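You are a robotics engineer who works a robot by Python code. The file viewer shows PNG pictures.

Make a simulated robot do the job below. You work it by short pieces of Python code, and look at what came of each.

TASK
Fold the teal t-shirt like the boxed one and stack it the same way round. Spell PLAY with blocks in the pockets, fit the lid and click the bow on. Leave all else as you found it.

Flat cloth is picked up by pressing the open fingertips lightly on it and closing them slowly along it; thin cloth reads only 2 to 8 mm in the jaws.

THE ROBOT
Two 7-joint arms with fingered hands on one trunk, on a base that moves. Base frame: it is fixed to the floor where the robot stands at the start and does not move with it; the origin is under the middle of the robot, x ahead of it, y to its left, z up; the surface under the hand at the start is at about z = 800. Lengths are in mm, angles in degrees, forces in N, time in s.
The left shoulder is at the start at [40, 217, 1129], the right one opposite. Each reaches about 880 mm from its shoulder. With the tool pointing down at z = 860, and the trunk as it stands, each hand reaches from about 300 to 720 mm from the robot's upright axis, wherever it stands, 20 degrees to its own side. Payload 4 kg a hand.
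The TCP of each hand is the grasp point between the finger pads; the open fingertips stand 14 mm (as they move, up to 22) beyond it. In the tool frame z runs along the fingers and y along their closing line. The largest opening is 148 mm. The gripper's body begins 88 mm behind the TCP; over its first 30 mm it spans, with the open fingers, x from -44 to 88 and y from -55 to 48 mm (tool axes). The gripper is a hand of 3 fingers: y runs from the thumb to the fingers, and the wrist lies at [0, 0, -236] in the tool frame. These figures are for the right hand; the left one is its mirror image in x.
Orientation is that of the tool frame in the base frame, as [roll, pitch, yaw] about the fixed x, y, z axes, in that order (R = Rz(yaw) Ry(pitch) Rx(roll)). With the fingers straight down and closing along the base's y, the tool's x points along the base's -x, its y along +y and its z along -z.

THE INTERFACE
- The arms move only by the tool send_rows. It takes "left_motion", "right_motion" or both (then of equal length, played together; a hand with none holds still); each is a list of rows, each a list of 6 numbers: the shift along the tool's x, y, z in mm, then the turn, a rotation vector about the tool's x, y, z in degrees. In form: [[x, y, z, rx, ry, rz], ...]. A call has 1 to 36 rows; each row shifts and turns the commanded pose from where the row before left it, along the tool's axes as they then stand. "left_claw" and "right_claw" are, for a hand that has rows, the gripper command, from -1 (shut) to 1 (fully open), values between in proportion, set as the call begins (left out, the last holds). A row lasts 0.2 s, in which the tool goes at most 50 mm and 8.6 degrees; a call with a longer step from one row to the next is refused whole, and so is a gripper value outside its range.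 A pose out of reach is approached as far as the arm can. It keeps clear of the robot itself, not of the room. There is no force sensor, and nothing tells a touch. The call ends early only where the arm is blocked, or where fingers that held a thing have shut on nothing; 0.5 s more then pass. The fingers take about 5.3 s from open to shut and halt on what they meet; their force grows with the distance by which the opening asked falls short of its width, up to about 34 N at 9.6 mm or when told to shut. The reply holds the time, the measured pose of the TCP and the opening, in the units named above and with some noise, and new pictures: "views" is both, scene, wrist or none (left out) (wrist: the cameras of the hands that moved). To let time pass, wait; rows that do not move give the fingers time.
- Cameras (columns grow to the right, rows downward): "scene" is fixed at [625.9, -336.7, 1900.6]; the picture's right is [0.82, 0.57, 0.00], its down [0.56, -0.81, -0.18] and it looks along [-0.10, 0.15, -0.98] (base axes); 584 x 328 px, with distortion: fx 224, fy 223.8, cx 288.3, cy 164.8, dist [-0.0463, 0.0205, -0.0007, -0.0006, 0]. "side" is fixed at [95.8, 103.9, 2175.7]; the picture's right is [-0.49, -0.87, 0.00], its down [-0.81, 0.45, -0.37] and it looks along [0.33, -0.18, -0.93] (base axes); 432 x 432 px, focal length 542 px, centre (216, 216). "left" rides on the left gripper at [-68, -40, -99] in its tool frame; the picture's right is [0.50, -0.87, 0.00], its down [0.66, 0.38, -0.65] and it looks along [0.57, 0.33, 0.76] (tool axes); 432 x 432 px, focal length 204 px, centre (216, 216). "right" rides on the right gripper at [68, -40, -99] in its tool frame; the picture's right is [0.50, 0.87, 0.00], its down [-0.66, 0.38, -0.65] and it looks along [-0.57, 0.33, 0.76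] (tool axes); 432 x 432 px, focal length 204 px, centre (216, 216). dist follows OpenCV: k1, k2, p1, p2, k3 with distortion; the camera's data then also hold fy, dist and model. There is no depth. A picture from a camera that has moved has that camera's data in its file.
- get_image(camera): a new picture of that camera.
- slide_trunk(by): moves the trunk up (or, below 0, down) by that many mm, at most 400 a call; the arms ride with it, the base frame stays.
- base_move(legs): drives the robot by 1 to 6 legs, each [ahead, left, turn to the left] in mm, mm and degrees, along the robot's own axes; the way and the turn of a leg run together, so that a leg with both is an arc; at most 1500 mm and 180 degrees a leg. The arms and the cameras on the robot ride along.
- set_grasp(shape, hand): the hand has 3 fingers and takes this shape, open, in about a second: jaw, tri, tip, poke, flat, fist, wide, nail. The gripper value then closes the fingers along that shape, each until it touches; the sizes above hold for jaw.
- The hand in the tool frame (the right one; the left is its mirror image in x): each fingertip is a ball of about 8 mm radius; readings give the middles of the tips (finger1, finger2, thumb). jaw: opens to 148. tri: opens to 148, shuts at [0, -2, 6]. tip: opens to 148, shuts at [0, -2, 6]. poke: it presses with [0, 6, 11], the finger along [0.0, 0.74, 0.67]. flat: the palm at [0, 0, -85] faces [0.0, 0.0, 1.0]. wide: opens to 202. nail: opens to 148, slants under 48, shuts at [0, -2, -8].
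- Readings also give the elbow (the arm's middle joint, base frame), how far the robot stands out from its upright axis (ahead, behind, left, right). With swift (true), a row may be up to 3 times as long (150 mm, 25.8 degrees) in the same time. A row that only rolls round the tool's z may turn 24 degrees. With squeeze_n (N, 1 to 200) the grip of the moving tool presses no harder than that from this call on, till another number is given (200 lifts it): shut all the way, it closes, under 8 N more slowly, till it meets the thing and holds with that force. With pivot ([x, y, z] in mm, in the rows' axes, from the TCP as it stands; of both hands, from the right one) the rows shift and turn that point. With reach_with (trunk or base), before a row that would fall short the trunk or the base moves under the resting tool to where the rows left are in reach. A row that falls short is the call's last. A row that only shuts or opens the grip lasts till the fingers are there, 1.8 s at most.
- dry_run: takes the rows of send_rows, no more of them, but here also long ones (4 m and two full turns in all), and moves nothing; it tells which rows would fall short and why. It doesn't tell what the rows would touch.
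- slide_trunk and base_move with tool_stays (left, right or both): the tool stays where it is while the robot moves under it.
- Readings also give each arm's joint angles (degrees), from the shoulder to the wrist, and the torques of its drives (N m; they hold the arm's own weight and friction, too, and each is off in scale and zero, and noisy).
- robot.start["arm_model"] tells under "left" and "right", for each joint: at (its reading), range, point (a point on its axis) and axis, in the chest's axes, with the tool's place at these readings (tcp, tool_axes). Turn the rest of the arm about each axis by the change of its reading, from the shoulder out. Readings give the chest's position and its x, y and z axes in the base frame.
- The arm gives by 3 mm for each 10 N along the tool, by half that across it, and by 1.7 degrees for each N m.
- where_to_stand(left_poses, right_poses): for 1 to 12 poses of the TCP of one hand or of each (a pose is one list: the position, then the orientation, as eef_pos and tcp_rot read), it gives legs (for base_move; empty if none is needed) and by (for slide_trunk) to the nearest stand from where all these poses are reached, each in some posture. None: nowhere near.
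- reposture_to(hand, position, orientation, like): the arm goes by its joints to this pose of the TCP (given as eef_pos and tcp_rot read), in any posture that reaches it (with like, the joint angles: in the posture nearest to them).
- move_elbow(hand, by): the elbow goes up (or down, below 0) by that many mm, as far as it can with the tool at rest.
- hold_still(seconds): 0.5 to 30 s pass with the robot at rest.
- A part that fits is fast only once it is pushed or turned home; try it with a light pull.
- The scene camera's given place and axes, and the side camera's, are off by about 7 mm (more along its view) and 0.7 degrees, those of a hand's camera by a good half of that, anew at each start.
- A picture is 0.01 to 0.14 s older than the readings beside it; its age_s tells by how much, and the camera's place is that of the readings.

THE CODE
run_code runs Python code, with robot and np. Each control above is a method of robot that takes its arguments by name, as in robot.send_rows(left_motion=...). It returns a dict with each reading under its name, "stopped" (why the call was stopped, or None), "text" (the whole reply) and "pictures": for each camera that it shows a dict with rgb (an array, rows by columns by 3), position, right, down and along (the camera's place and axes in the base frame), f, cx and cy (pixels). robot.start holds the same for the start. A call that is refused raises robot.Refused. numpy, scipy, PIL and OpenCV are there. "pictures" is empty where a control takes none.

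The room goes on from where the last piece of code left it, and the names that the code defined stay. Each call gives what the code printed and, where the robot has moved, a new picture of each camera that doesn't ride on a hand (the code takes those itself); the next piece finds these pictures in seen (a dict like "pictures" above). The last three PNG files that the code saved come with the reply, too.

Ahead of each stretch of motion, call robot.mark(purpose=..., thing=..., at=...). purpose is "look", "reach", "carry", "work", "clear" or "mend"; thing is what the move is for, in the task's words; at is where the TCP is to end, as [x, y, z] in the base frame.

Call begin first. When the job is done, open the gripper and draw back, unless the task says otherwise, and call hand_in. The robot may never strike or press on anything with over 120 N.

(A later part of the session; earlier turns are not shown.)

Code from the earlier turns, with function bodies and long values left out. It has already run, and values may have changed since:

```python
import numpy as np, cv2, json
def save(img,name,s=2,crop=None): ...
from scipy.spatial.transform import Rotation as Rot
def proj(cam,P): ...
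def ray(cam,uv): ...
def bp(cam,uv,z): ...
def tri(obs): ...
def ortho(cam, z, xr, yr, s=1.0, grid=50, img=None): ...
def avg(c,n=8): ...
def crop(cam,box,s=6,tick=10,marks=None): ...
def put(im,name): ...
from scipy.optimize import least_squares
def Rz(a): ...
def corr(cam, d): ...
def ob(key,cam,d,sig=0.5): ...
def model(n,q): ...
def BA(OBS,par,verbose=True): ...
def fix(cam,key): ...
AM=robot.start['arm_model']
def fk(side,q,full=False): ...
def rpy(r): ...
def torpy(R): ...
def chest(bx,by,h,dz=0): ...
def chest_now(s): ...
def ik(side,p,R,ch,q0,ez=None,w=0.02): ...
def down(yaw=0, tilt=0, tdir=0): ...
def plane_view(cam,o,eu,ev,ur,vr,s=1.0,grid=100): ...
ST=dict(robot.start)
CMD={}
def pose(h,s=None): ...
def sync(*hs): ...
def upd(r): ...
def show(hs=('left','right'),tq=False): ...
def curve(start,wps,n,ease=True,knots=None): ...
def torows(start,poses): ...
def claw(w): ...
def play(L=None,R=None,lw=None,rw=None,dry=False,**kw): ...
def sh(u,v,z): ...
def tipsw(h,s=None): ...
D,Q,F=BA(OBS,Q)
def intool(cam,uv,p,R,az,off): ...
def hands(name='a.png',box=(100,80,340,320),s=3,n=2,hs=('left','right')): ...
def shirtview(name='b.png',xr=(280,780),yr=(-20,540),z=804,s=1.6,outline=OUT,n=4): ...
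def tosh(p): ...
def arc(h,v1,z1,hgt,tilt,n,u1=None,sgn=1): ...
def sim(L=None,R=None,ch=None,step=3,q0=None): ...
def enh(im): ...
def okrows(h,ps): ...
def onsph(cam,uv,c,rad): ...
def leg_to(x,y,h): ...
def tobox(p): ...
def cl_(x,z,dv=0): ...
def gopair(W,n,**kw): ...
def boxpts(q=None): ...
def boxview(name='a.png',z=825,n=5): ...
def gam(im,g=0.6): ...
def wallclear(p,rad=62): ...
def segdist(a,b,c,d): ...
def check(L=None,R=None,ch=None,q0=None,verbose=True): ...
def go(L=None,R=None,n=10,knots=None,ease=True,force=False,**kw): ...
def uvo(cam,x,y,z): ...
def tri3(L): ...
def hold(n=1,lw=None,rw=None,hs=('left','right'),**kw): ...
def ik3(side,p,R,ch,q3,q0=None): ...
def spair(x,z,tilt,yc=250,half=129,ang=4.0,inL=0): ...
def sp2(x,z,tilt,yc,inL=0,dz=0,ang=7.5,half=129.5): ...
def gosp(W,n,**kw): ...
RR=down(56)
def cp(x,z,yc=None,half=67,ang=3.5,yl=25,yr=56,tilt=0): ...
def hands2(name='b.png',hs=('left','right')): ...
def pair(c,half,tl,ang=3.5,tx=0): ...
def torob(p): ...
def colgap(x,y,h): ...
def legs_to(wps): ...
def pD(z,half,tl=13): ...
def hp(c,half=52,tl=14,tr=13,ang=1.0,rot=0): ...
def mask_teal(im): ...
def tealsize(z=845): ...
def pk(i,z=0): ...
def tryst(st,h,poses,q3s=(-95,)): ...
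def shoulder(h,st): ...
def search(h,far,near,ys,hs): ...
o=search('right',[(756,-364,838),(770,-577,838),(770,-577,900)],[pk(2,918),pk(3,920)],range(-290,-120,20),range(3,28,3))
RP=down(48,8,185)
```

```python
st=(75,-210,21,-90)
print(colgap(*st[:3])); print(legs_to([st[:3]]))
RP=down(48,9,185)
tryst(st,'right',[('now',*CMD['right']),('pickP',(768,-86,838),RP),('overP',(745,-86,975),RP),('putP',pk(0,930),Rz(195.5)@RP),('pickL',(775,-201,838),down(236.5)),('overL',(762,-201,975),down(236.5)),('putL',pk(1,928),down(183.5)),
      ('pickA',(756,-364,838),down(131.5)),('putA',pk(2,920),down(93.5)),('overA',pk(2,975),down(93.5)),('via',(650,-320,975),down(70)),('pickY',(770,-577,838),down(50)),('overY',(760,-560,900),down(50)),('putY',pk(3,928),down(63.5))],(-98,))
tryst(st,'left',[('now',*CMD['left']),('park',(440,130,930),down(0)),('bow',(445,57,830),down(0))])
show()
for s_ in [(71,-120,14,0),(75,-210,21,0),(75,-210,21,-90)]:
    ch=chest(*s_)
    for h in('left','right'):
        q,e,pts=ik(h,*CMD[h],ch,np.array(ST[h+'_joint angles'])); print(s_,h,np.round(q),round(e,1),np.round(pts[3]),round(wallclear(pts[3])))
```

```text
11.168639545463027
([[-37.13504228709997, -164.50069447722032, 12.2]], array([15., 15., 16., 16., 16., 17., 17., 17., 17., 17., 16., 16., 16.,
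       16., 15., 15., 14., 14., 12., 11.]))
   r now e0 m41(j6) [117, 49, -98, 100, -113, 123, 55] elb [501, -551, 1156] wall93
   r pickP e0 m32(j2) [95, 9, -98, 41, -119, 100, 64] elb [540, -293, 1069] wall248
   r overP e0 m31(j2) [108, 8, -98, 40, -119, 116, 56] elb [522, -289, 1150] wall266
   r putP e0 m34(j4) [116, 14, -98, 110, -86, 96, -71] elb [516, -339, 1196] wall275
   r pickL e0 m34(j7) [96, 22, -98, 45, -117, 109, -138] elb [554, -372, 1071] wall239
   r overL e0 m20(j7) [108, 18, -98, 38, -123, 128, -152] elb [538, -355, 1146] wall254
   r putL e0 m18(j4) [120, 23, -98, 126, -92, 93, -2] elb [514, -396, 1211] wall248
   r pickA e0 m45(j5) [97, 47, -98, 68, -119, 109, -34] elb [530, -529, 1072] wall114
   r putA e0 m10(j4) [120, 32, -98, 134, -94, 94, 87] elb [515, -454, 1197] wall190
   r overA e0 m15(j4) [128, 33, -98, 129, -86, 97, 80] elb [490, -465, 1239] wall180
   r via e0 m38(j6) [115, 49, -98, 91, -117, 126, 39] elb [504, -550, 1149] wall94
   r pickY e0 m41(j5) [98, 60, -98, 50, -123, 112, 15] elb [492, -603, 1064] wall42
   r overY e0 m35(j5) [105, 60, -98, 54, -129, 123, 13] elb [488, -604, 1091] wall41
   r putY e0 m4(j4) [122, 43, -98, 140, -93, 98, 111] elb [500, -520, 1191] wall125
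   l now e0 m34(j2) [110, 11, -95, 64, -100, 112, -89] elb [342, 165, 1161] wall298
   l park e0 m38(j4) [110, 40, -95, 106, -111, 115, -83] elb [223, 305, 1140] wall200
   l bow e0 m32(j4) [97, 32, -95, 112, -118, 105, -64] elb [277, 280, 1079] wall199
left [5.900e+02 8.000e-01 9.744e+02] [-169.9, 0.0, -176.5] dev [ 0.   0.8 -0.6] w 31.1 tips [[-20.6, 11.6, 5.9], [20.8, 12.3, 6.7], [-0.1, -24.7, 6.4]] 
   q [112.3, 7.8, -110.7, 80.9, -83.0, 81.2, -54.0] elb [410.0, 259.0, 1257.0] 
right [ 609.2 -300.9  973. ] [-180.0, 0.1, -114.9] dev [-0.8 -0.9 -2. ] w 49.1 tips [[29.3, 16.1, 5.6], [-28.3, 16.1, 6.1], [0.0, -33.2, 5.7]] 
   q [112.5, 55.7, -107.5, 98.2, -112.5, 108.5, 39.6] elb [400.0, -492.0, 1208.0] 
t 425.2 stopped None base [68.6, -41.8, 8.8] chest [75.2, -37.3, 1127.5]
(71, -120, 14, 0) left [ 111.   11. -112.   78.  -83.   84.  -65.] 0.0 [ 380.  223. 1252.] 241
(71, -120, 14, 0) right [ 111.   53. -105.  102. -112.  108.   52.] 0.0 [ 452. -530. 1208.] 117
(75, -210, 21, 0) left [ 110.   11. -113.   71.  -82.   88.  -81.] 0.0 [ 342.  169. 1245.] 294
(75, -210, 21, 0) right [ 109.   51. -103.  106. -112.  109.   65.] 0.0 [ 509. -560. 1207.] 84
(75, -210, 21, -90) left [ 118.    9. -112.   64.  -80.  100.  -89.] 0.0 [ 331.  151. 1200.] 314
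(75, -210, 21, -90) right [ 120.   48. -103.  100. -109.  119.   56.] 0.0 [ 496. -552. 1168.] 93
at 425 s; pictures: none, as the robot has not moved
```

```python
legs,g=legs_to([(75,-210,21)])
robot.mark(purpose='reach',thing='block P',at=[768,-86,838])
r=upd(robot.base_move(legs=legs,tool_stays='both')); print(r['stopped']); show()
if not r['stopped']:
    r=upd(robot.slide_trunk(by=-90,tool_stays='both')); print(r['stopped']); show()
```

```text
None
left [587.3   2.6 974.7] [-170.1, -0.1, -176.5] dev [-2.7  2.6 -0.3] w 31.1 tips [[-20.6, 11.6, 5.9], [20.8, 12.3, 6.7], [-0.1, -24.7, 6.4]] 
   q [111.1, 11.3, -112.5, 73.9, -82.2, 87.1, -78.6] elb [339.0, 179.0, 1248.0] 
right [ 606.9 -298.4  973.3] [179.7, 0.0, -114.8] dev [-3.1  1.6 -1.7] w 49.1 tips [[29.3, 16.1, 5.6], [-28.3, 16.1, 6.1], [0.0, -33.2, 5.7]] 
   q [109.9, 52.7, -102.1, 108.3, -112.5, 109.2, 65.0] elb [504.0, -561.0, 1206.0] 
t 429.1 stopped None base [74.4, -201.1, 21.2] chest [79.5, -201.2, 1127.5]
None
left [587.5   2.7 974.9] [-170.1, -0.1, -176.5] dev [-2.5  2.7 -0.1] w 31.1 tips [[-20.6, 11.6, 5.9], [20.8, 12.3, 6.7], [-0.1, -24.7, 6.4]] 
   q [119.1, 9.2, -112.0, 66.6, -79.0, 98.3, -87.3] elb [326.0, 160.0, 1206.0] 
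right [ 606.8 -298.3  974.2] [179.7, 0.0, -114.8] dev [-3.2  1.7 -0.8] w 49.1 tips [[29.3, 16.1, 5.6], [-28.3, 16.1, 6.1], [0.0, -33.2, 5.7]] 
   q [121.1, 49.9, -102.5, 101.9, -109.1, 120.0, 56.1] elb [492.0, -552.0, 1167.0] 
t 431.0 stopped None base [74.4, -201.0, 21.2] chest [79.2, -200.7, 1038.1]
at 431 s; pictures: scene, side
```

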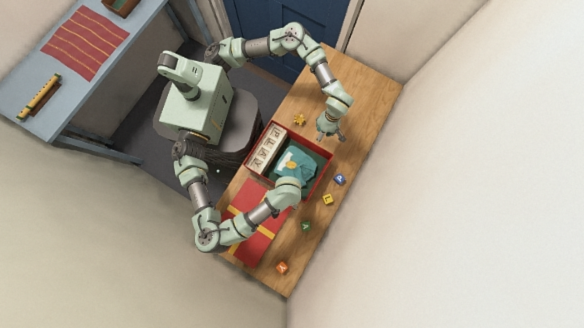

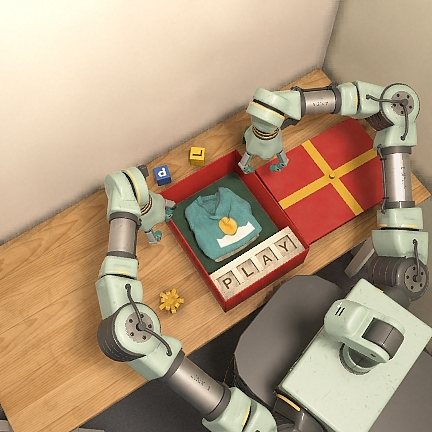

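```python
from scipy.ndimage import map_coordinates, gaussian_filter
def cube_pts(c,a,s,R=None):
    # c: centre of the top face
    R=Rz(a) if R is None else R; h=s/2
    top=np.array([(h,h,0),(h,-h,0),(-h,-h,0),(-h,h,0)]); 
    return top@R.T+c,(top-[0,0,s])@R.T+c
def overlay(cam,polys,box,s=6,col=(255,0,255),g=True):
    im=crop(cam,box,s,20); im=gam(im) if g else im
    im=np.ascontiguousarray(im)
    for P,closed in polys:
        uv=(proj(cam,np.array(P))-[box[0],box[1]])*s
        cv2.polylines(im,[np.round(uv*16).astype(np.int32)],closed,col,1,cv2.LINE_AA,4)
    return im
def cube_polys(c,a,s,R=None):
    t,b=cube_pts(np.array(c,float),a,s,R); R=Rz(a) if R is None else R
    return [(t,True)]+[([t[i],b[i]],False) for i in range(4)]+[(b,True),([c,np.array(c)+R@[s/2,0,0]],False)]
def boxaround(cam,p,r):
    u,v=proj(cam,np.array([p],float))[0]; H,W=cam['rgb'].shape[:2]
    x0=int(np.clip(u-r,0,W-2*r)); y0=int(np.clip(v-r,0,H-2*r)); return (x0,y0,x0+2*r,y0+2*r)
B={'P':[769,-86,168],'L':[775,-201.5,56],'A':[756,-364,42],'Y':[770,-577,-9]}; SZ=38.; ZT=801+SZ
Vs=fix(avg('side',10),'side'); Vc=fix(avg('scene',10),'scene'); Hr=fix(avg('right',3),'right')
ims=[overlay(Vs,cube_polys([*B[k][:2],ZT],B[k][2],SZ),boxaround(Vs,[*B[k][:2],830],18),14) for k in 'PL']+[overlay(Hr,cube_polys([*B['A'][:2],ZT],B['A'][2],SZ),boxaround(Hr,[*B['A'][:2],825],50),5)]
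put(np.hstack([i[:500,:500] for i in ims]),'a.png')
```

```text
at 431 s; pictures: a.png
```

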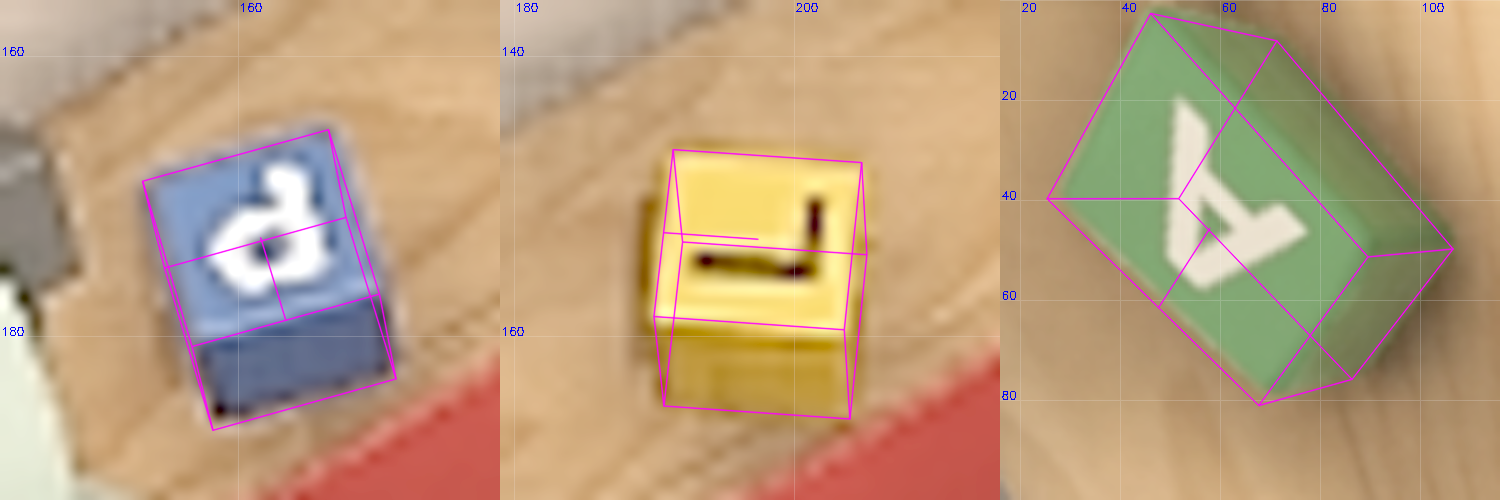

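```python
def uvec(a): return np.array([np.cos(np.radians(a)),np.sin(np.radians(a)),0.])
def grasp_pose(k,odd,yaw,tilt=0,tdir=0,zc=832,off=4):
    R=down(yaw,tilt,tdir); C=np.array([B[k][0],B[k][1],zc],float)+off*uvec(odd); return C-6*R[:,2],R
gP=grasp_pose('P',78,48,9,185,829.8)
pre=(gP[0]+[-3,0,52],gP[1])
Lw=[((545,110,975),down(3,5,92)),((480,175,950),down(0))]
Rw=[((700,-170,975),down(55,6,185)),((752,-92,945),gP[1]),pre]
go(L=Lw,R=Rw,n=14,dry=True)
robot.mark(purpose='reach',thing='block P',at=gP[0].tolist())
go(L=Lw,R=Rw,n=14,rw=58,lw=31)
show()
Hr=fix(avg('right',3),'right'); Hl=fix(avg('left',3),'left')
put(np.hstack([overlay(Hr,cube_polys([*B['P'][:2],ZT],B['P'][2],SZ),boxaround(Hr,[*B['P'][:2],825],60),7),cv2.resize(Hl['rgb'],(840,840))]),'a.png')
```

```text
check: wall 59 arm-arm 299 err 0.0 elbow z 1103 joint margin 25 {'left': ([126, 33, -122, 91, -89, 96, -93], [221, 275, 1217]), 'right': ([101, 9, -101, 40, -115, 104, 61], [535, -285, 1103])}
DRY every row is in reach
left fingertips at the last pose, as now bent (base frame): [[498.0, 189.0, 943.0], [456.0, 189.0, 944.0], [477.0, 153.0, 943.0]]
right fingertips at the last pose, as now bent (base frame): [[732.0, -90.0, 875.0], [769.0, -48.0, 881.0], [787.0, -101.0, 883.0]]
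left [477.2 177.4 949.4] [-180.0, 0.0, -179.8] dev [-2.8  2.4 -0.6] w 30.8 tips [[-20.6, 11.6, 5.9], [19.3, 11.9, 6.1], [-0.1, -24.7, 6.4]] 
   q [126.8, 34.0, -121.0, 93.3, -90.2, 97.1, -91.6] elb [214.0, 280.0, 1217.0] 
right [762.  -80.4 885.9] [-174.1, 6.5, -131.6] dev [-3.9  1.8 -1.8] w 57.3 tips [[32.5, 19.1, 6.0], [-31.9, 18.9, 6.4], [0.3, -36.8, 5.8]] 
   q [101.6, 10.6, -101.0, 45.3, -115.0, 103.6, 64.4] elb [537.0, -297.0, 1107.0] 
t 435.1 stopped None base [74.4, -201.0, 21.2] chest [79.1, -199.0, 1038.4]
at 435 s; pictures: scene, side, a.png
```

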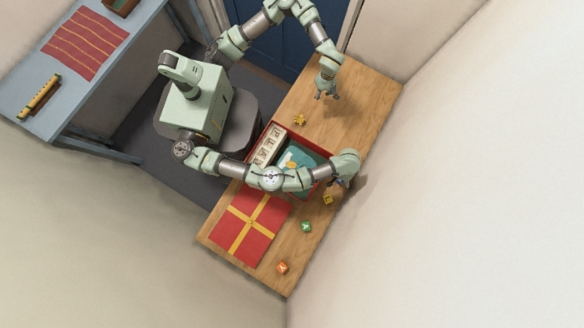

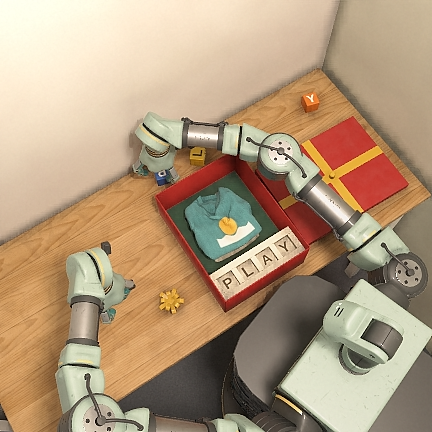

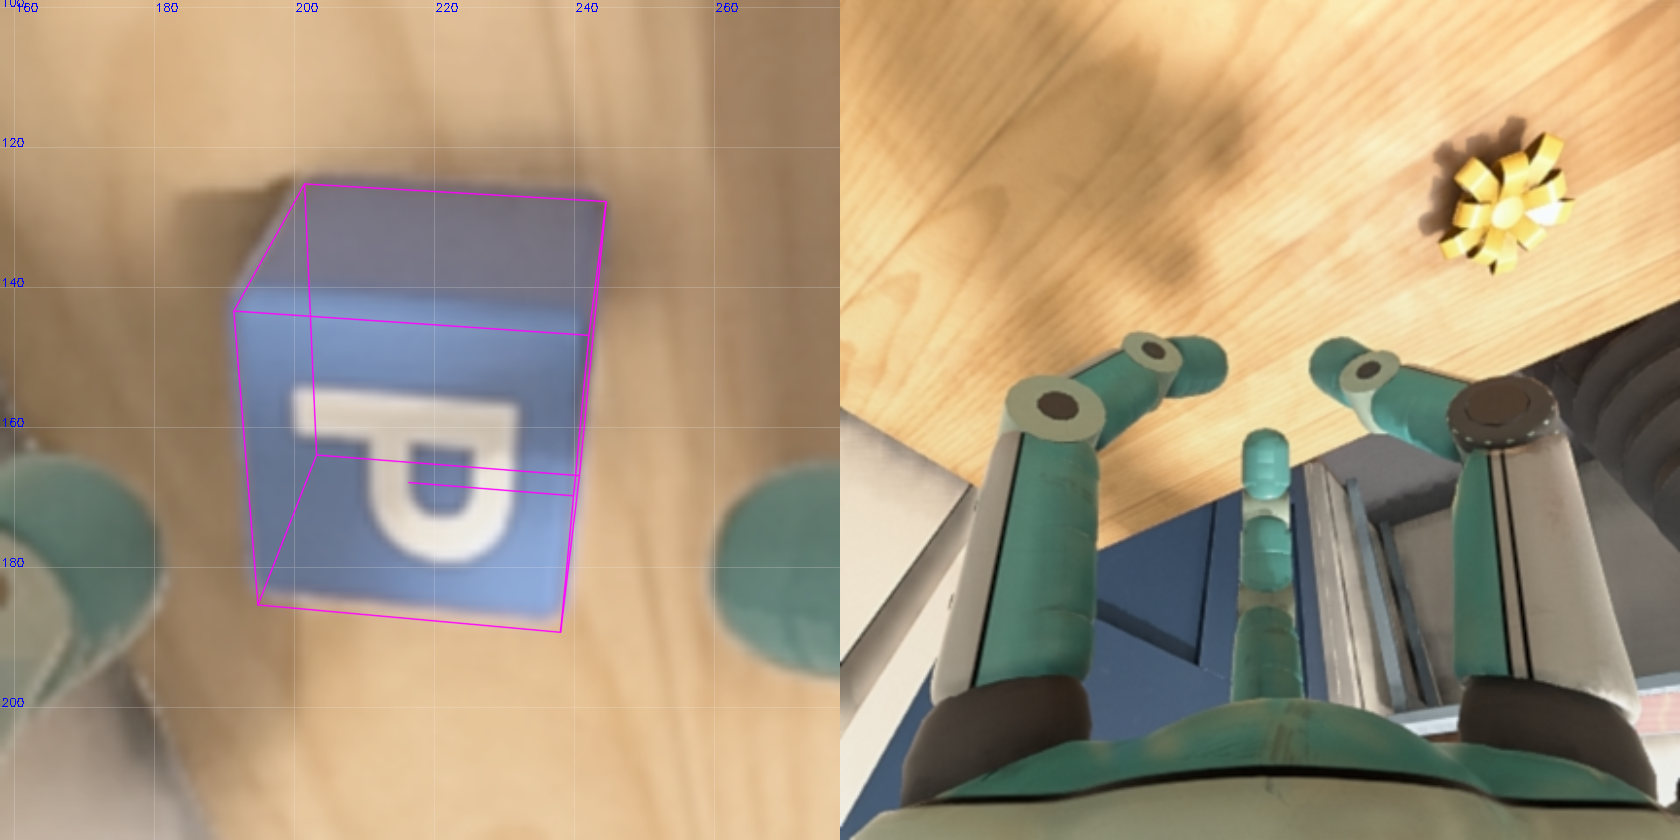

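```python
for h in CMD: CMD[h]=(CMD[h][0]+[-2.8,2.1,0],CMD[h][1])
def blockscore(im,k):
    im=im.astype(float); r,g,b=im[...,0],im[...,1],im[...,2]; t=r+g+b+30
    return {'P':(b-r)/t,'A':(g-r)/t,'L':(g-b)/t,'Y':(r-g)/t}[k]
def rays(cam,uv):
    uv=np.array(uv,float); d=np.outer((uv[:,0]-cam['cx'])/cam['f'],cam['right'])+np.outer((uv[:,1]-cam['cy'])/cam['f'],cam['down'])+np.array(cam['along'])
    return d/np.linalg.norm(d,axis=1)[:,None]
def raybox(o,d,c,R,hs,rr):
    # least signed distance of each ray to a rounded box with centre c
    t0=(c-o)@d.T; ts=t0[:,None]+np.linspace(-36,36,145)[None]
    P=(o+ts[...,None]*d[:,None,:]-c)@R; q=np.abs(P)-(np.array(hs)-rr)
    return (np.linalg.norm(np.maximum(q,0),axis=2)+np.minimum(q.max(2),0)-rr).min(1)
def silhouette(cam,c,R,hs,rr=2.5,n=120,reach=5.0,minstep=12):
    # edge points found along the normals of the predicted outline
    sg=np.array([(i,j,k) for i in(-1,1) for j in(-1,1) for k in(-1,1)])
    dirs=np.random.RandomState(0).randn(200,3); dirs/=np.linalg.norm(dirs,axis=1)[:,None]
    P=((sg*(np.array(hs)-rr))[:,None,:]+rr*dirs[None]).reshape(-1,3)@R.T+c
    H=cv2.convexHull(proj(cam,P).astype(np.float32))[:,0,:].astype(float); H=np.vstack([H,H[:1]])
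    s=np.r_[0,np.cumsum(np.linalg.norm(np.diff(H,axis=0),axis=1))]; t=np.linspace(0,s[-1],n,endpoint=False)
    f=lambda t:np.stack([np.interp(t%s[-1],s,H[:,i]) for i in(0,1)],1)
    p=f(t); T=f(t+1)-f(t-1); N=np.stack([T[:,1],-T[:,0]],1); N/=np.linalg.norm(N,axis=1)[:,None]
    if np.mean(np.sum(N*(p-p.mean(0)),1))<0: N=-N
    return p,N
def edges(cam,p,N,score,reach=4.0,thr=0.01):
    ds=np.arange(-reach-1,reach+1.01,0.25); X=p[:,None,:]+ds[None,:,None]*N[:,None,:]
    v=map_coordinates(score,[X[...,1]-0.5,X[...,0]-0.5],order=1,mode='nearest')
    g=v[:,:-8]-v[:,8:]; dd=ds[4:-4]; i=g.argmax(1); out=[]
    for j in range(len(p)):
        if 0<i[j]<len(dd)-1 and g[j,i[j]]>thr:
            w=np.maximum(g[j]-0.6*g[j,i[j]],0)*(np.abs(dd-dd[i[j]])<=1.5); out.append(p[j]+N[j]*(w@dd)/w.sum())
    return np.array(out)
def fitblock(cam,k,free=False,s=None,H=None,rr=None,it=3,thr=0.02):
    x=np.array([*B[k],s or SZ,H or HB,rr or RR],float); sc=blockscore(cam['rgb'],k); o=np.array(cam['position'])
    for i in range(it):
        p,N=silhouette(cam,np.array([x[0],x[1],801+x[4]/2]),Rz(x[2]),(x[3]/2,x[3]/2,x[4]/2),x[5]); E=edges(cam,p,N,sc,5 if i==0 else 3,thr); d=rays(cam,E)
        m=6 if free else 3
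        def res(v):
            y=np.r_[v,x[m:]]; return raybox(o,d,np.array([y[0],y[1],801+y[4]/2]),Rz(y[2]),(y[3]/2,y[3]/2,y[4]/2),y[5])
        r_=least_squares(res,x[:m],loss='soft_l1',f_scale=0.3,diff_step=1e-4); x[:m]=r_.x
    print(k,x.round(2),'n',len(E),'mad',np.median(np.abs(r_.fun)).round(2)); return x,E
HB=38.;RR=2.5
xP,E=fitblock(Hr,'P',free=True)
im=overlay(Hr,cube_polys([xP[0],xP[1],801+xP[4]],xP[2],xP[3]),boxaround(Hr,[*B['P'][:2],825],60),7); bx_=boxaround(Hr,[*B['P'][:2],825],60)
for e in E: cv2.circle(im,tuple(np.round((e-bx_[:2])*7).astype(int)),2,(255,255,0),-1)
put(im,'a.png')
print(tri([(Hr,(200,154.3)),(Vs,(165,168))]), tri([(Hr,(232,156.7)),(Vs,(166.8,174.8))]))
```

```text
P [769.38 -87.1  167.86  39.36  37.88   2.83] n 120 mad 0.15
(array([ 777.58052976, -100.61955266,  841.48599417]), [0.9, 0.9]) (array([754.65003572, -95.47260095, 842.62687819]), [0.4, 0.4])
at 435 s; pictures: a.png
```

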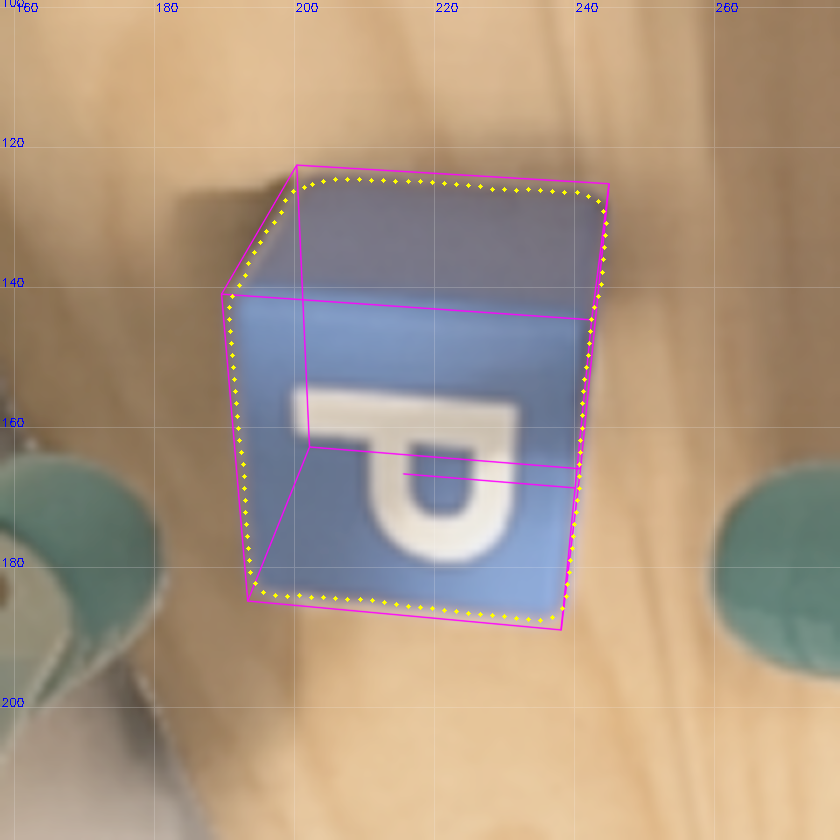

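```python
SZ=39.2;HB=38.6;RR=2.8
B['P']=list(xP[:3])
gP=grasp_pose('P',78,48,9,185,830.3)
robot.mark(purpose='reach',thing='block P',at=gP[0].tolist())
go(R=[gP],n=6,rw=58)
show(('right',)); print(tipsw('right'))
hold(1,rw=0,hs=('right',),squeeze_n=15)
show(('right',)); print(tipsw('right'))
Hr=fix(avg('right',3),'right')
put(overlay(Hr,cube_polys([*B['P'][:2],801+HB],B['P'][2],SZ),(130,110,310,290),5),'a.png')
```

```text
right [767.7 -83.  833.8] [-174.1, 6.5, -131.6] dev [-1.6  0.3 -2.4] w 57.3 tips [[32.5, 19.1, 6.0], [-31.9, 18.9, 6.4], [0.3, -36.8, 5.8]] 
   q [96.5, 11.3, -100.5, 45.8, -115.8, 98.4, 67.1] elb [543.0, -299.0, 1075.0] 
t 436.7 stopped None base [74.4, -201.0, 21.2] chest [79.2, -198.8, 1038.4]
[[ 733.11115061  -94.27144372  822.24032637]
 [ 775.80102515  -46.5502535   829.1557162 ]
 [ 795.47043731 -107.75362485  831.79229763]]
right [767.6 -82.9 834.1] [-174.1, 6.4, -131.6] dev [-1.7  0.4 -2.1] w 39.8 tips [[26.4, 15.9, 5.3], [-16.3, 9.3, 3.6], [-0.5, -26.4, 5.0]] 
   q [96.6, 11.3, -100.5, 45.7, -115.8, 98.5, 67.1] elb [542.0, -298.9, 1075.0] 
t 438.5 stopped None base [74.4, -201.0, 21.2] chest [79.0, -198.7, 1038.4]
[[ 739.27309377  -91.80435101  824.29393471]
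 [ 772.04935894  -64.51255731  831.40831719]
 [ 788.11876859 -100.11610153  831.91002655]]
at 438 s; pictures: scene, side, a.png
```

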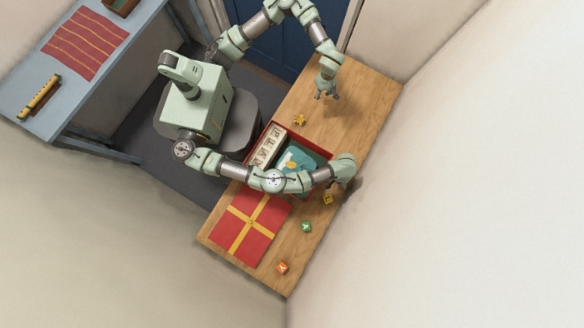

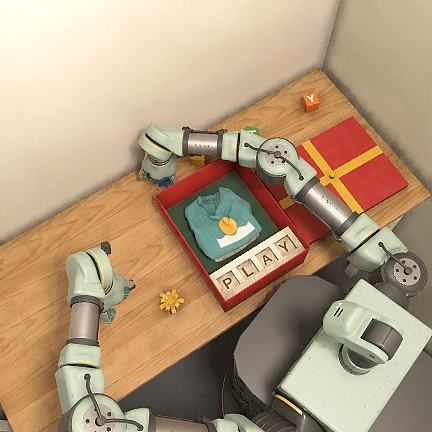

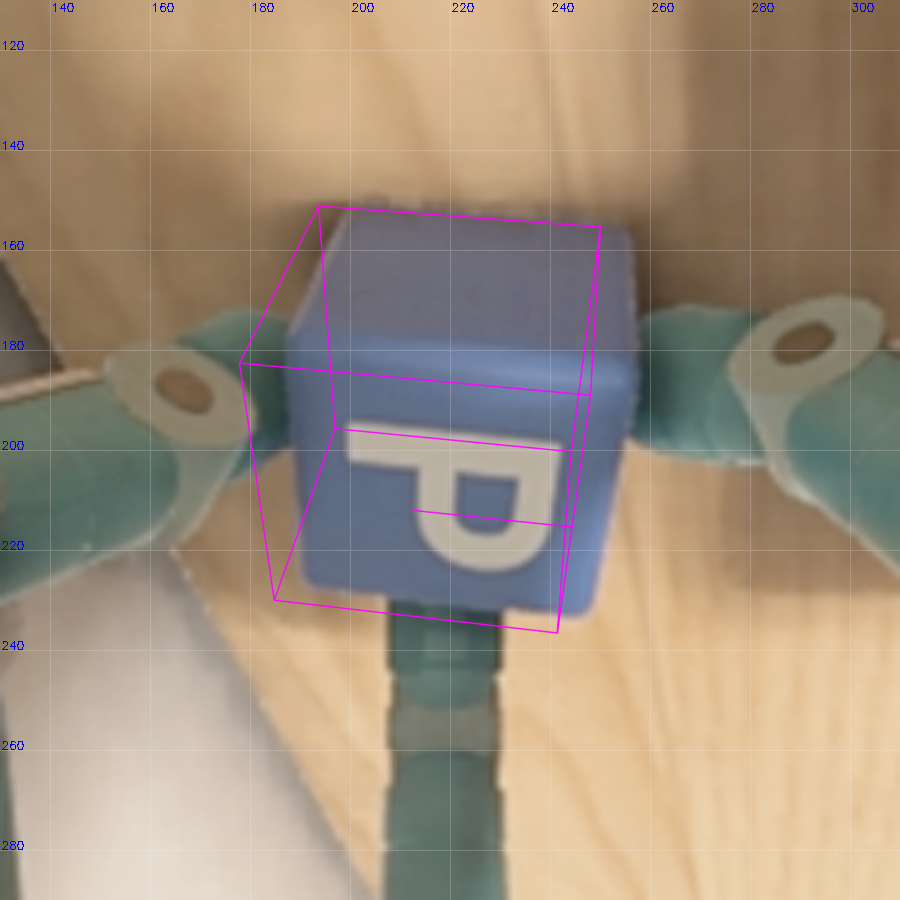

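```python
def rotz(R,a): return Rz(a)@R
R0=gP[1]
hov=pk(0,968)
W=[(gP[0]+[-3,0,60],R0),((748,-85,968),rotz(R0,6)),((665,-90,985),rotz(R0,55)),((530,-92,985),rotz(R0,135)),(hov+[4,-4,0],rotz(R0,195.5))]
go(R=W,n=34,dry=True,knots=[0.1,0.24,0.45,0.73,1])
robot.mark(purpose='carry',thing='block P',at=pk(0,926).tolist())
go(R=W,n=34,knots=[0.1,0.24,0.45,0.73,1])
show(('right',)); print(tipsw('right'))
Hr=fix(avg('right',4),'right')
put(cv2.resize(gam(Hr['rgb']),(1100,1100),interpolation=cv2.INTER_CUBIC),'a.png')
```

```text
Traceback (most recent call last):
  File "code193", line 5, in <module>
    go(R=W,n=34,dry=True,knots=[0.1,0.24,0.45,0.73,1])
    ~~^^^^^^^^^^^^^^^^^^^^^^^^^^^^^^^^^^^^^^^^^^^^^^^^
  File "code63", line 32, in go
    assert n<=36,n
           ^^^^^
AssertionError: 44
at 438 s; pictures: none, as the robot has not moved
```

```python
W=[(gP[0]+[-3,0,62],rotz(R0,6)),((745,-85,968),rotz(R0,32)),((672,-90,985),rotz(R0,75)),((540,-92,985),rotz(R0,140)),(hov+[4,-4,0],rotz(R0,195.5))]
kn=[0.11,0.25,0.44,0.71,1]
go(R=W,n=32,dry=True,knots=kn)
robot.mark(purpose='carry',thing='block P',at=pk(0,926).tolist())
go(R=W,n=32,knots=kn)
show(('right',)); print(tipsw('right'))
Hr=fix(avg('right',4),'right')
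put(cv2.resize(gam(Hr['rgb']),(1100,1100),interpolation=cv2.INTER_CUBIC),'a.png')
```

```text
Traceback (most recent call last):
  File "code194", line 3, in <module>
    go(R=W,n=32,dry=True,knots=kn)
    ~~^^^^^^^^^^^^^^^^^^^^^^^^^^^^
  File "code63", line 32, in go
    assert n<=36,n
           ^^^^^
AssertionError: 37
at 438 s; pictures: none, as the robot has not moved
```

```python
a=curve(CMD['right'],W,32,True,kn); rows=np.array(torows(CMD['right'],a))
print(np.linalg.norm(rows[:,:3],axis=1).round()); print(np.linalg.norm(rows[:,3:],axis=1).round(1))
```

```text
[10. 11. 12. 13. 14. 16. 19. 19. 16. 11. 12. 15. 17. 18. 17. 19. 20. 20.
 20. 20. 19. 18. 17. 16. 15. 14. 13. 12. 11. 10.  9.  8.]
[0.9 1.  1.2 1.3 1.4 4.9 5.6 6.  6.3 7.3 8.3 8.6 8.8 8.9 9.3 9.7 9.7 9.6
 9.5 9.3 9.1 7.7 6.8 6.5 6.1 5.8 5.4 5.  4.6 4.1 3.7 3.2]
at 438 s; pictures: none, as the robot has not moved
```

```python
kn=[0.08,0.19,0.41,0.76,1]
go(R=W,n=34,dry=True,knots=kn)
robot.mark(purpose='carry',thing='block P',at=pk(0,926).tolist())
go(R=W,n=34,knots=kn)
show(('right',)); print(tipsw('right'))
Hr=fix(avg('right',4),'right')
put(cv2.resize(gam(Hr['rgb']),(1100,1100),interpolation=cv2.INTER_CUBIC),'a.png')
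```

```text
check: wall 56 arm-arm 257 err 0.0 elbow z 1089 joint margin 33 {'left': ([127, 34, -121, 93, -90, 97, -92], [214, 283, 1216]), 'right': ([115, 17, -90, 109, -91, 108, -76], [520, -345, 1191])}
DRY every row is in reach
right fingertips at the last pose, as now bent (base frame): [[427.0, -76.0, 958.0], [403.0, -110.0, 965.0], [378.0, -80.0, 966.0]]
right [402.7 -91.  967.5] [-173.7, 6.7, 64.0] dev [-0.8 -0.4 -0.5] w 39.3 tips [[26.3, 15.4, 5.9], [-15.9, 9.0, 4.4], [-0.2, -27.8, 5.2]] 
   q [115.8, 17.0, -90.0, 109.6, -89.5, 107.3, -74.8] elb [518.0, -347.0, 1195.0] 
t 446.7 stopped None base [74.4, -201.0, 21.2] chest [78.4, -198.9, 1038.4]
[[ 426.93999118  -74.74164557  956.9288724 ]
 [ 403.10963944 -109.46525758  964.03064012]
 [ 377.15615161  -79.03736476  965.41981548]]
at 447 s; pictures: scene, side, a.png
```

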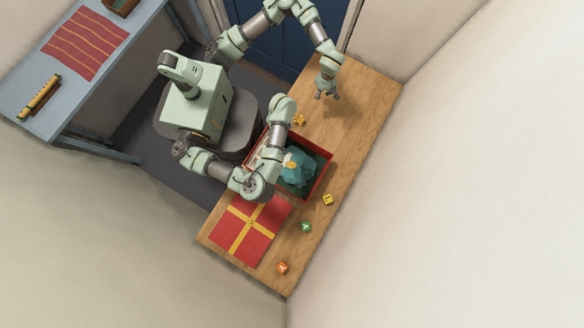

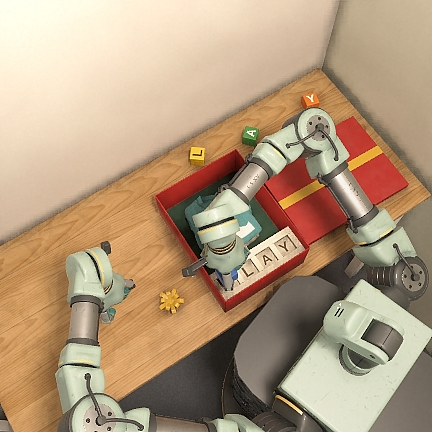

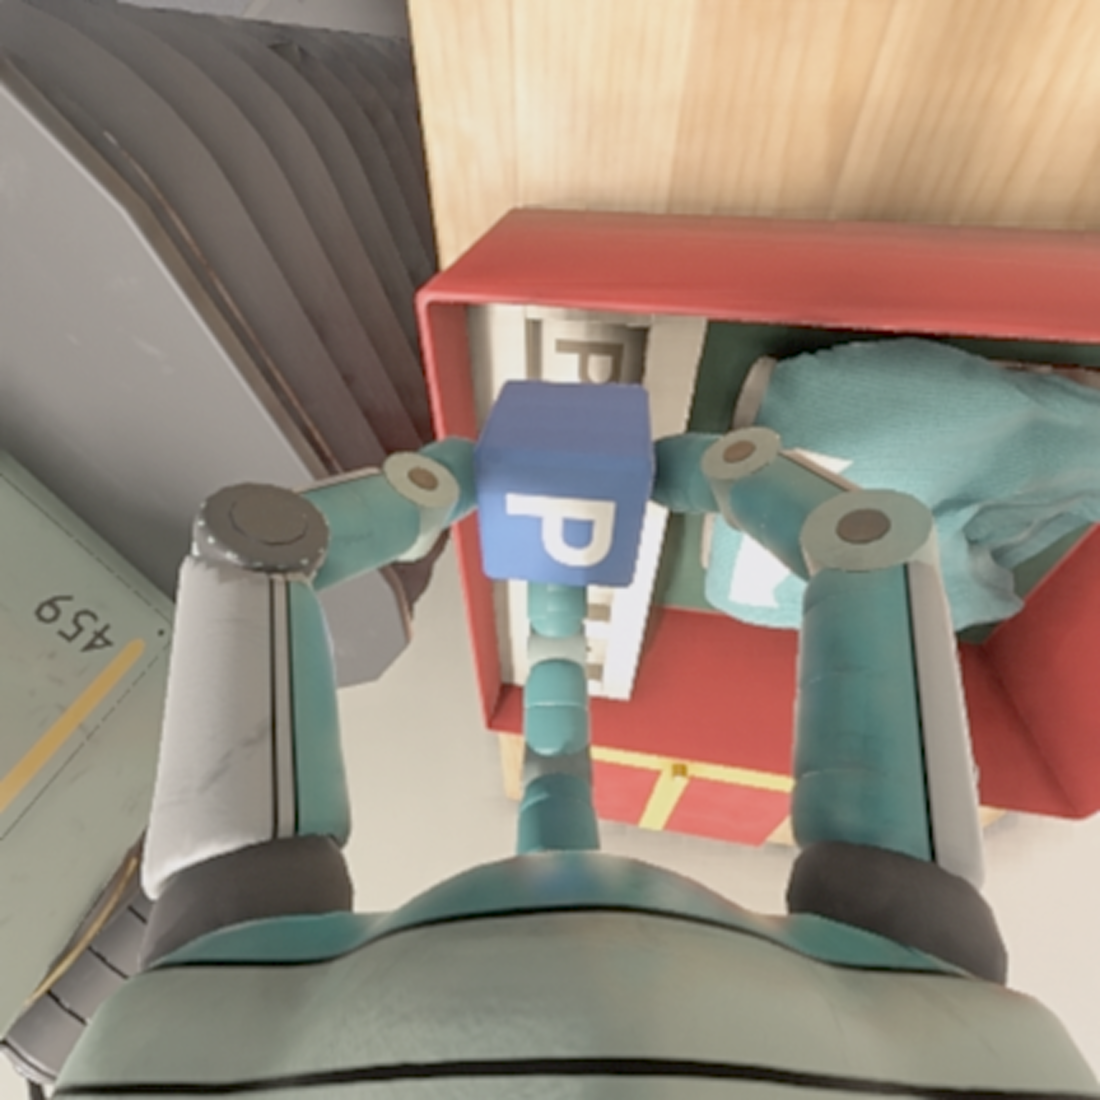

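```python
def score2(im,k):
    im=im.astype(float); r,g,b=im[...,0],im[...,1],im[...,2]; t=r+g+b+30
    return {'P':(b-g)/t,'A':(2*g-r-b)/t/2,'L':(np.minimum(r,g)-b)/t,'Y':(r-b)/t}[k]
def fitheld(cam,k,c0,R0,sc=None,it=4,thr=0.02,wrot=0.15,reach0=6):
    sc=score2(cam['rgb'],k) if sc is None else sc; o=np.array(cam['position']); hs=(SZ/2,SZ/2,SZ/2); x=np.zeros(6); c0=np.array(c0,float)
    for i in range(it):
        R=Rot.from_rotvec(np.radians(x[3:])).as_matrix()@R0
        p,N=silhouette(cam,c0+x[:3],R,hs,RR); E=edges(cam,p,N,sc,reach0 if i==0 else 3,thr); d=rays(cam,E)
        def res(v): return np.r_[raybox(o,d,c0+v[:3],Rot.from_rotvec(np.radians(v[3:])).as_matrix()@R0,hs,RR),wrot*v[3:5],0.02*v[:3]]
        def jac(v):
            f=res(v); return np.stack([(res(v+0.1*e)-res(v-0.1*e))/0.2 for e in np.eye(6)],1)
        r_=least_squares(res,x,jac,loss='soft_l1',f_scale=0.3); x=r_.x
    R=Rot.from_rotvec(np.radians(x[3:])).as_matrix()@R0
    print(k,'centre',(c0+x[:3]).round(1),'rpy',Rot.from_matrix(R).as_euler('xyz',degrees=True).round(1),'n',len(E),'mad',np.median(np.abs(r_.fun)).round(2))
    return c0+x[:3],R,E
def pocket_polys(i):
    h=Q['ps']/2; t=np.array([(h,h,0),(h,-h,0),(-h,-h,0),(-h,h,0)])@Rz(Q['ba']).T+pk(i,Q['zt']+Q['pz'])
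    return [(t,True),(t-[0,0,12],True)]
def rim_polys():
    out=[]
    for dd in(0,Q['bt']):
        a,b=Q['bL']/2-dd,Q['bW']/2-dd; out.append((np.array([(a,b,0),(a,-b,0),(-a,-b,0),(-a,b,0)])@Rz(Q['ba']).T+[Q['bx'],Q['by'],Q['zt']+Q['bH']],True))
    return out
def heldview(cam,c,R,E,i,box=(150,95,300,255),s=7,name='a.png'):
    im=overlay(cam,cube_polys(c+R@[0,0,SZ/2],0,SZ,R),box,s)
    for P,cl in pocket_polys(i)+rim_polys():
        P=np.array(P); P=np.vstack([np.linspace(P[j],P[(j+1)%4],12) for j in range(4)]); uv=(proj(cam,P)-box[:2])*s
        cv2.polylines(im,[np.round(uv*16).astype(np.int32)],True,(0,255,0),1,cv2.LINE_AA,4)
    for e in E: cv2.circle(im,tuple(np.round((e-box[:2])*s).astype(int)),2,(255,255,0),-1)
    put(im,name)
pT,RT=pose('right')
c0=pT+[-1,4,-13.5]
cP,RPb,E=fitheld(Hr,'P',c0,Rz(3.5))
heldview(Hr,cP,RPb,E,0)
```

```text
P centre [402.3 -83.9 954.3] rpy [-2.1  2.7  2.6] n 119 mad 0.22
at 447 s; pictures: a.png
```

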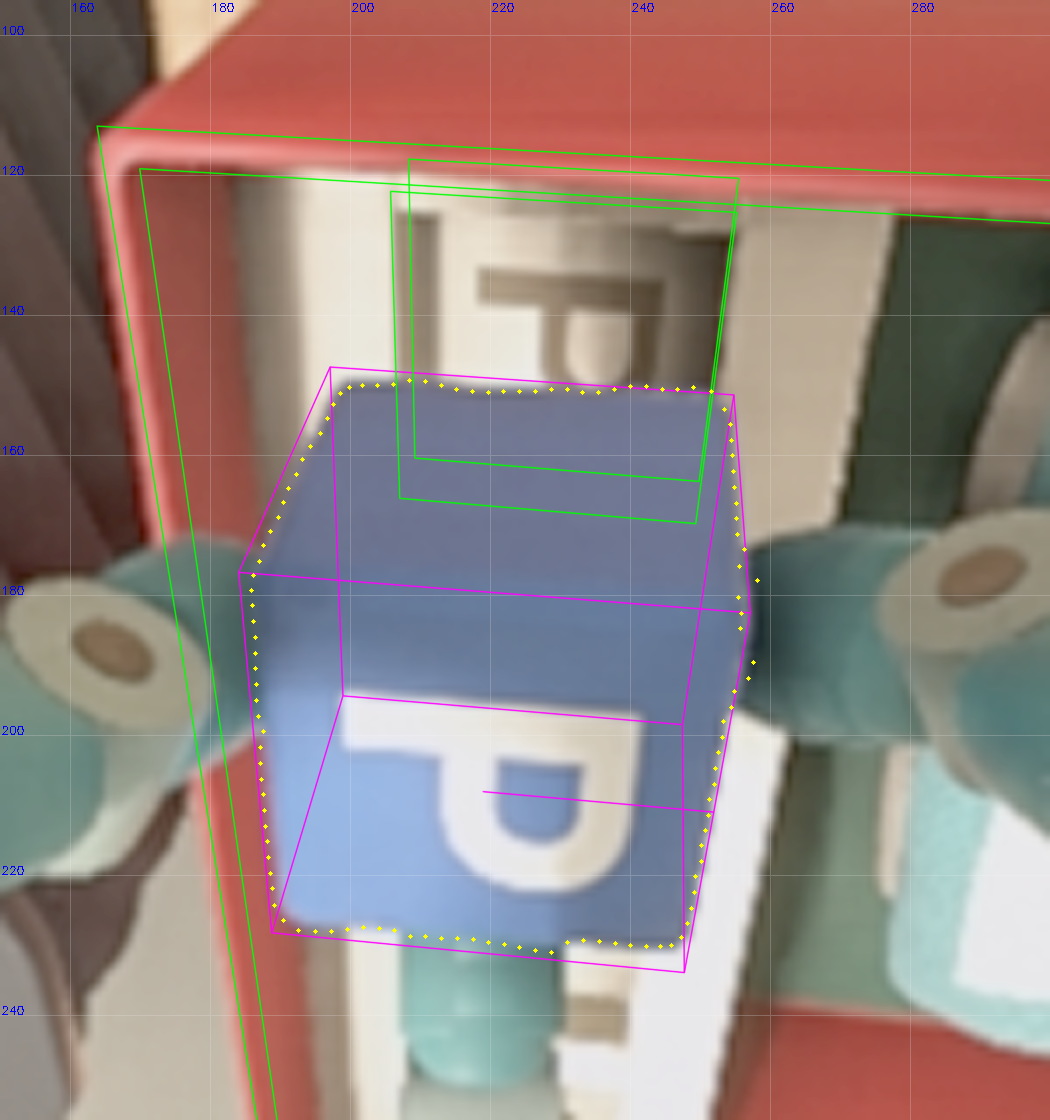

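```python
def orthob(cam,z,ur,vr,s=8,grid=10):
    # box axes: up=+u, left=+v
    Rb=Rz(Q['ba']); c2=dict(cam); o=np.array([Q['bx'],Q['by'],0])
    c2['position']=Rb.T@(np.array(cam['position'])-o)
    for k in('right','down','along'): c2[k]=Rb.T@np.array(cam[k])
    return ortho(c2,z,ur,vr,s,grid)
def stretch(im):
    im=im.astype(float); lo,hi=np.percentile(im,[2,99]); return np.clip((im-lo)/(hi-lo)*255,0,255).astype(np.uint8)
put(np.hstack([stretch(crop(Hr,(180,105,290,160),10,10))[:550],]),'a.png')
Vs0=Vs
put(np.hstack([stretch(orthob(Hr,885,(-170,-70),(40,130))),stretch(orthob(Vs0,885,(-170,-70),(40,130)))]),'b.png')
print(Hr['position'],D['right'])
```

```text
[ 410.73670278   -2.3845185  1064.55241211] [-1.54192755e+00 -8.70966364e-01 -5.59431747e+00  7.88008652e-02
 -2.41100582e-03 -3.64519297e-01]
at 447 s; pictures: a.png, b.png
```

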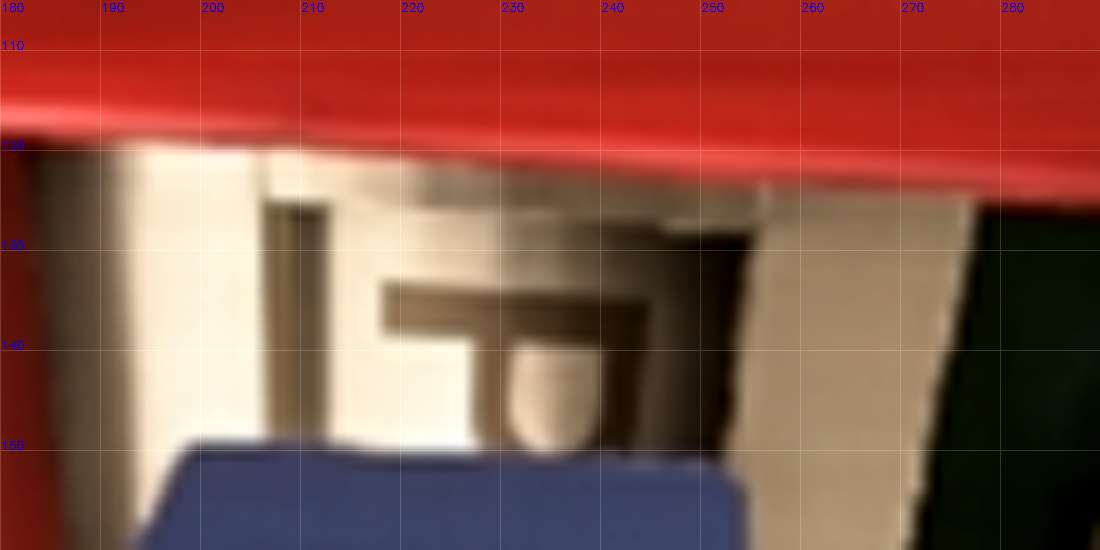

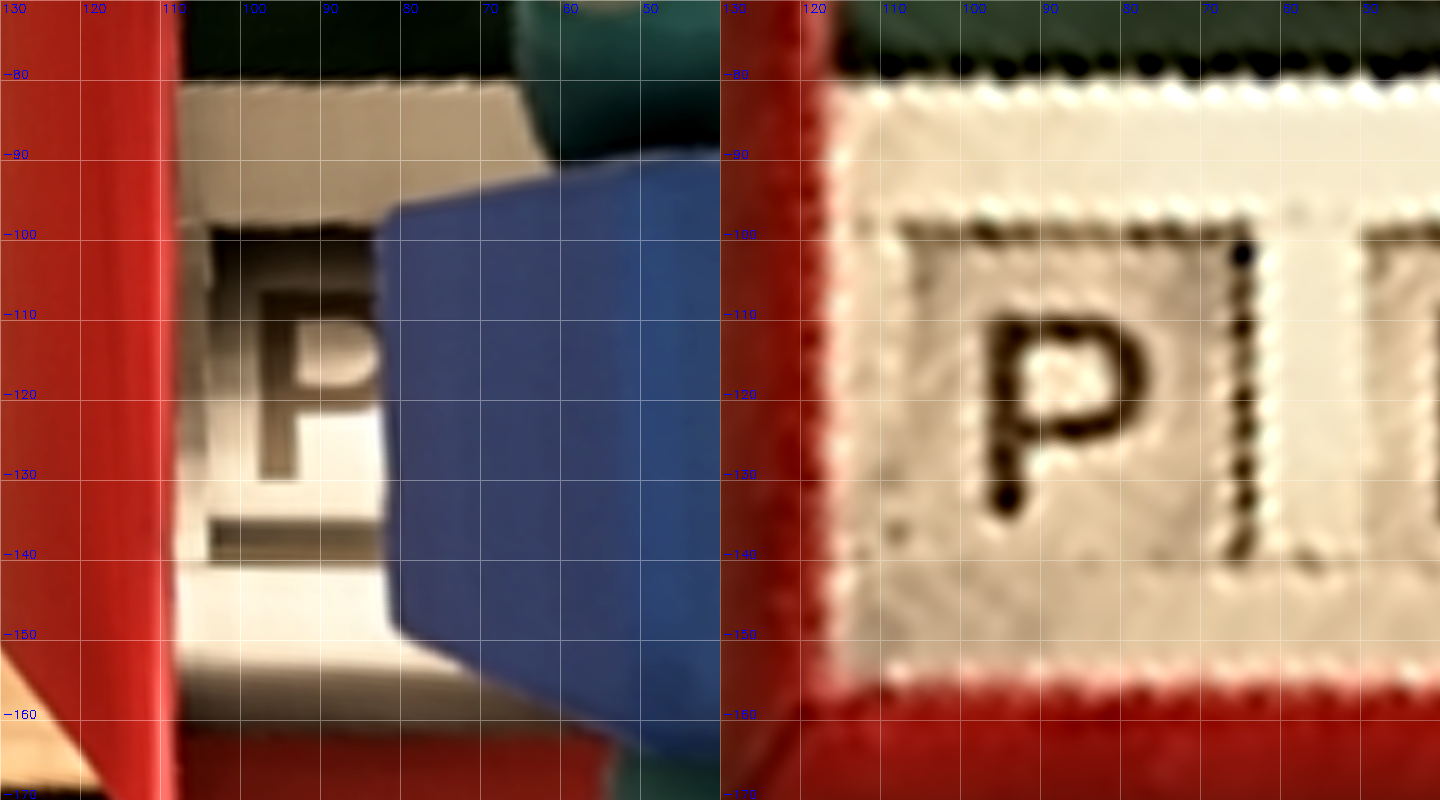

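```python
def bxy(cam,uv,z): return tobox(bp(cam,uv,z)).round(1)
put(np.hstack([stretch(orthob(Hr,801,(-200,-60),(90,170),6)),stretch(orthob(Hr,920.6,(-200,-60),(90,170),6)),stretch(orthob(Hr,885,(-200,-60),(-150,-40),6))]),'a.png')
Hl2=fix(avg('left',3),'left')
put(cv2.resize(gam(Hl2['rgb']),(864,864),interpolation=cv2.INTER_CUBIC),'b.png')
```

```text
at 447 s; pictures: a.png, b.png
```

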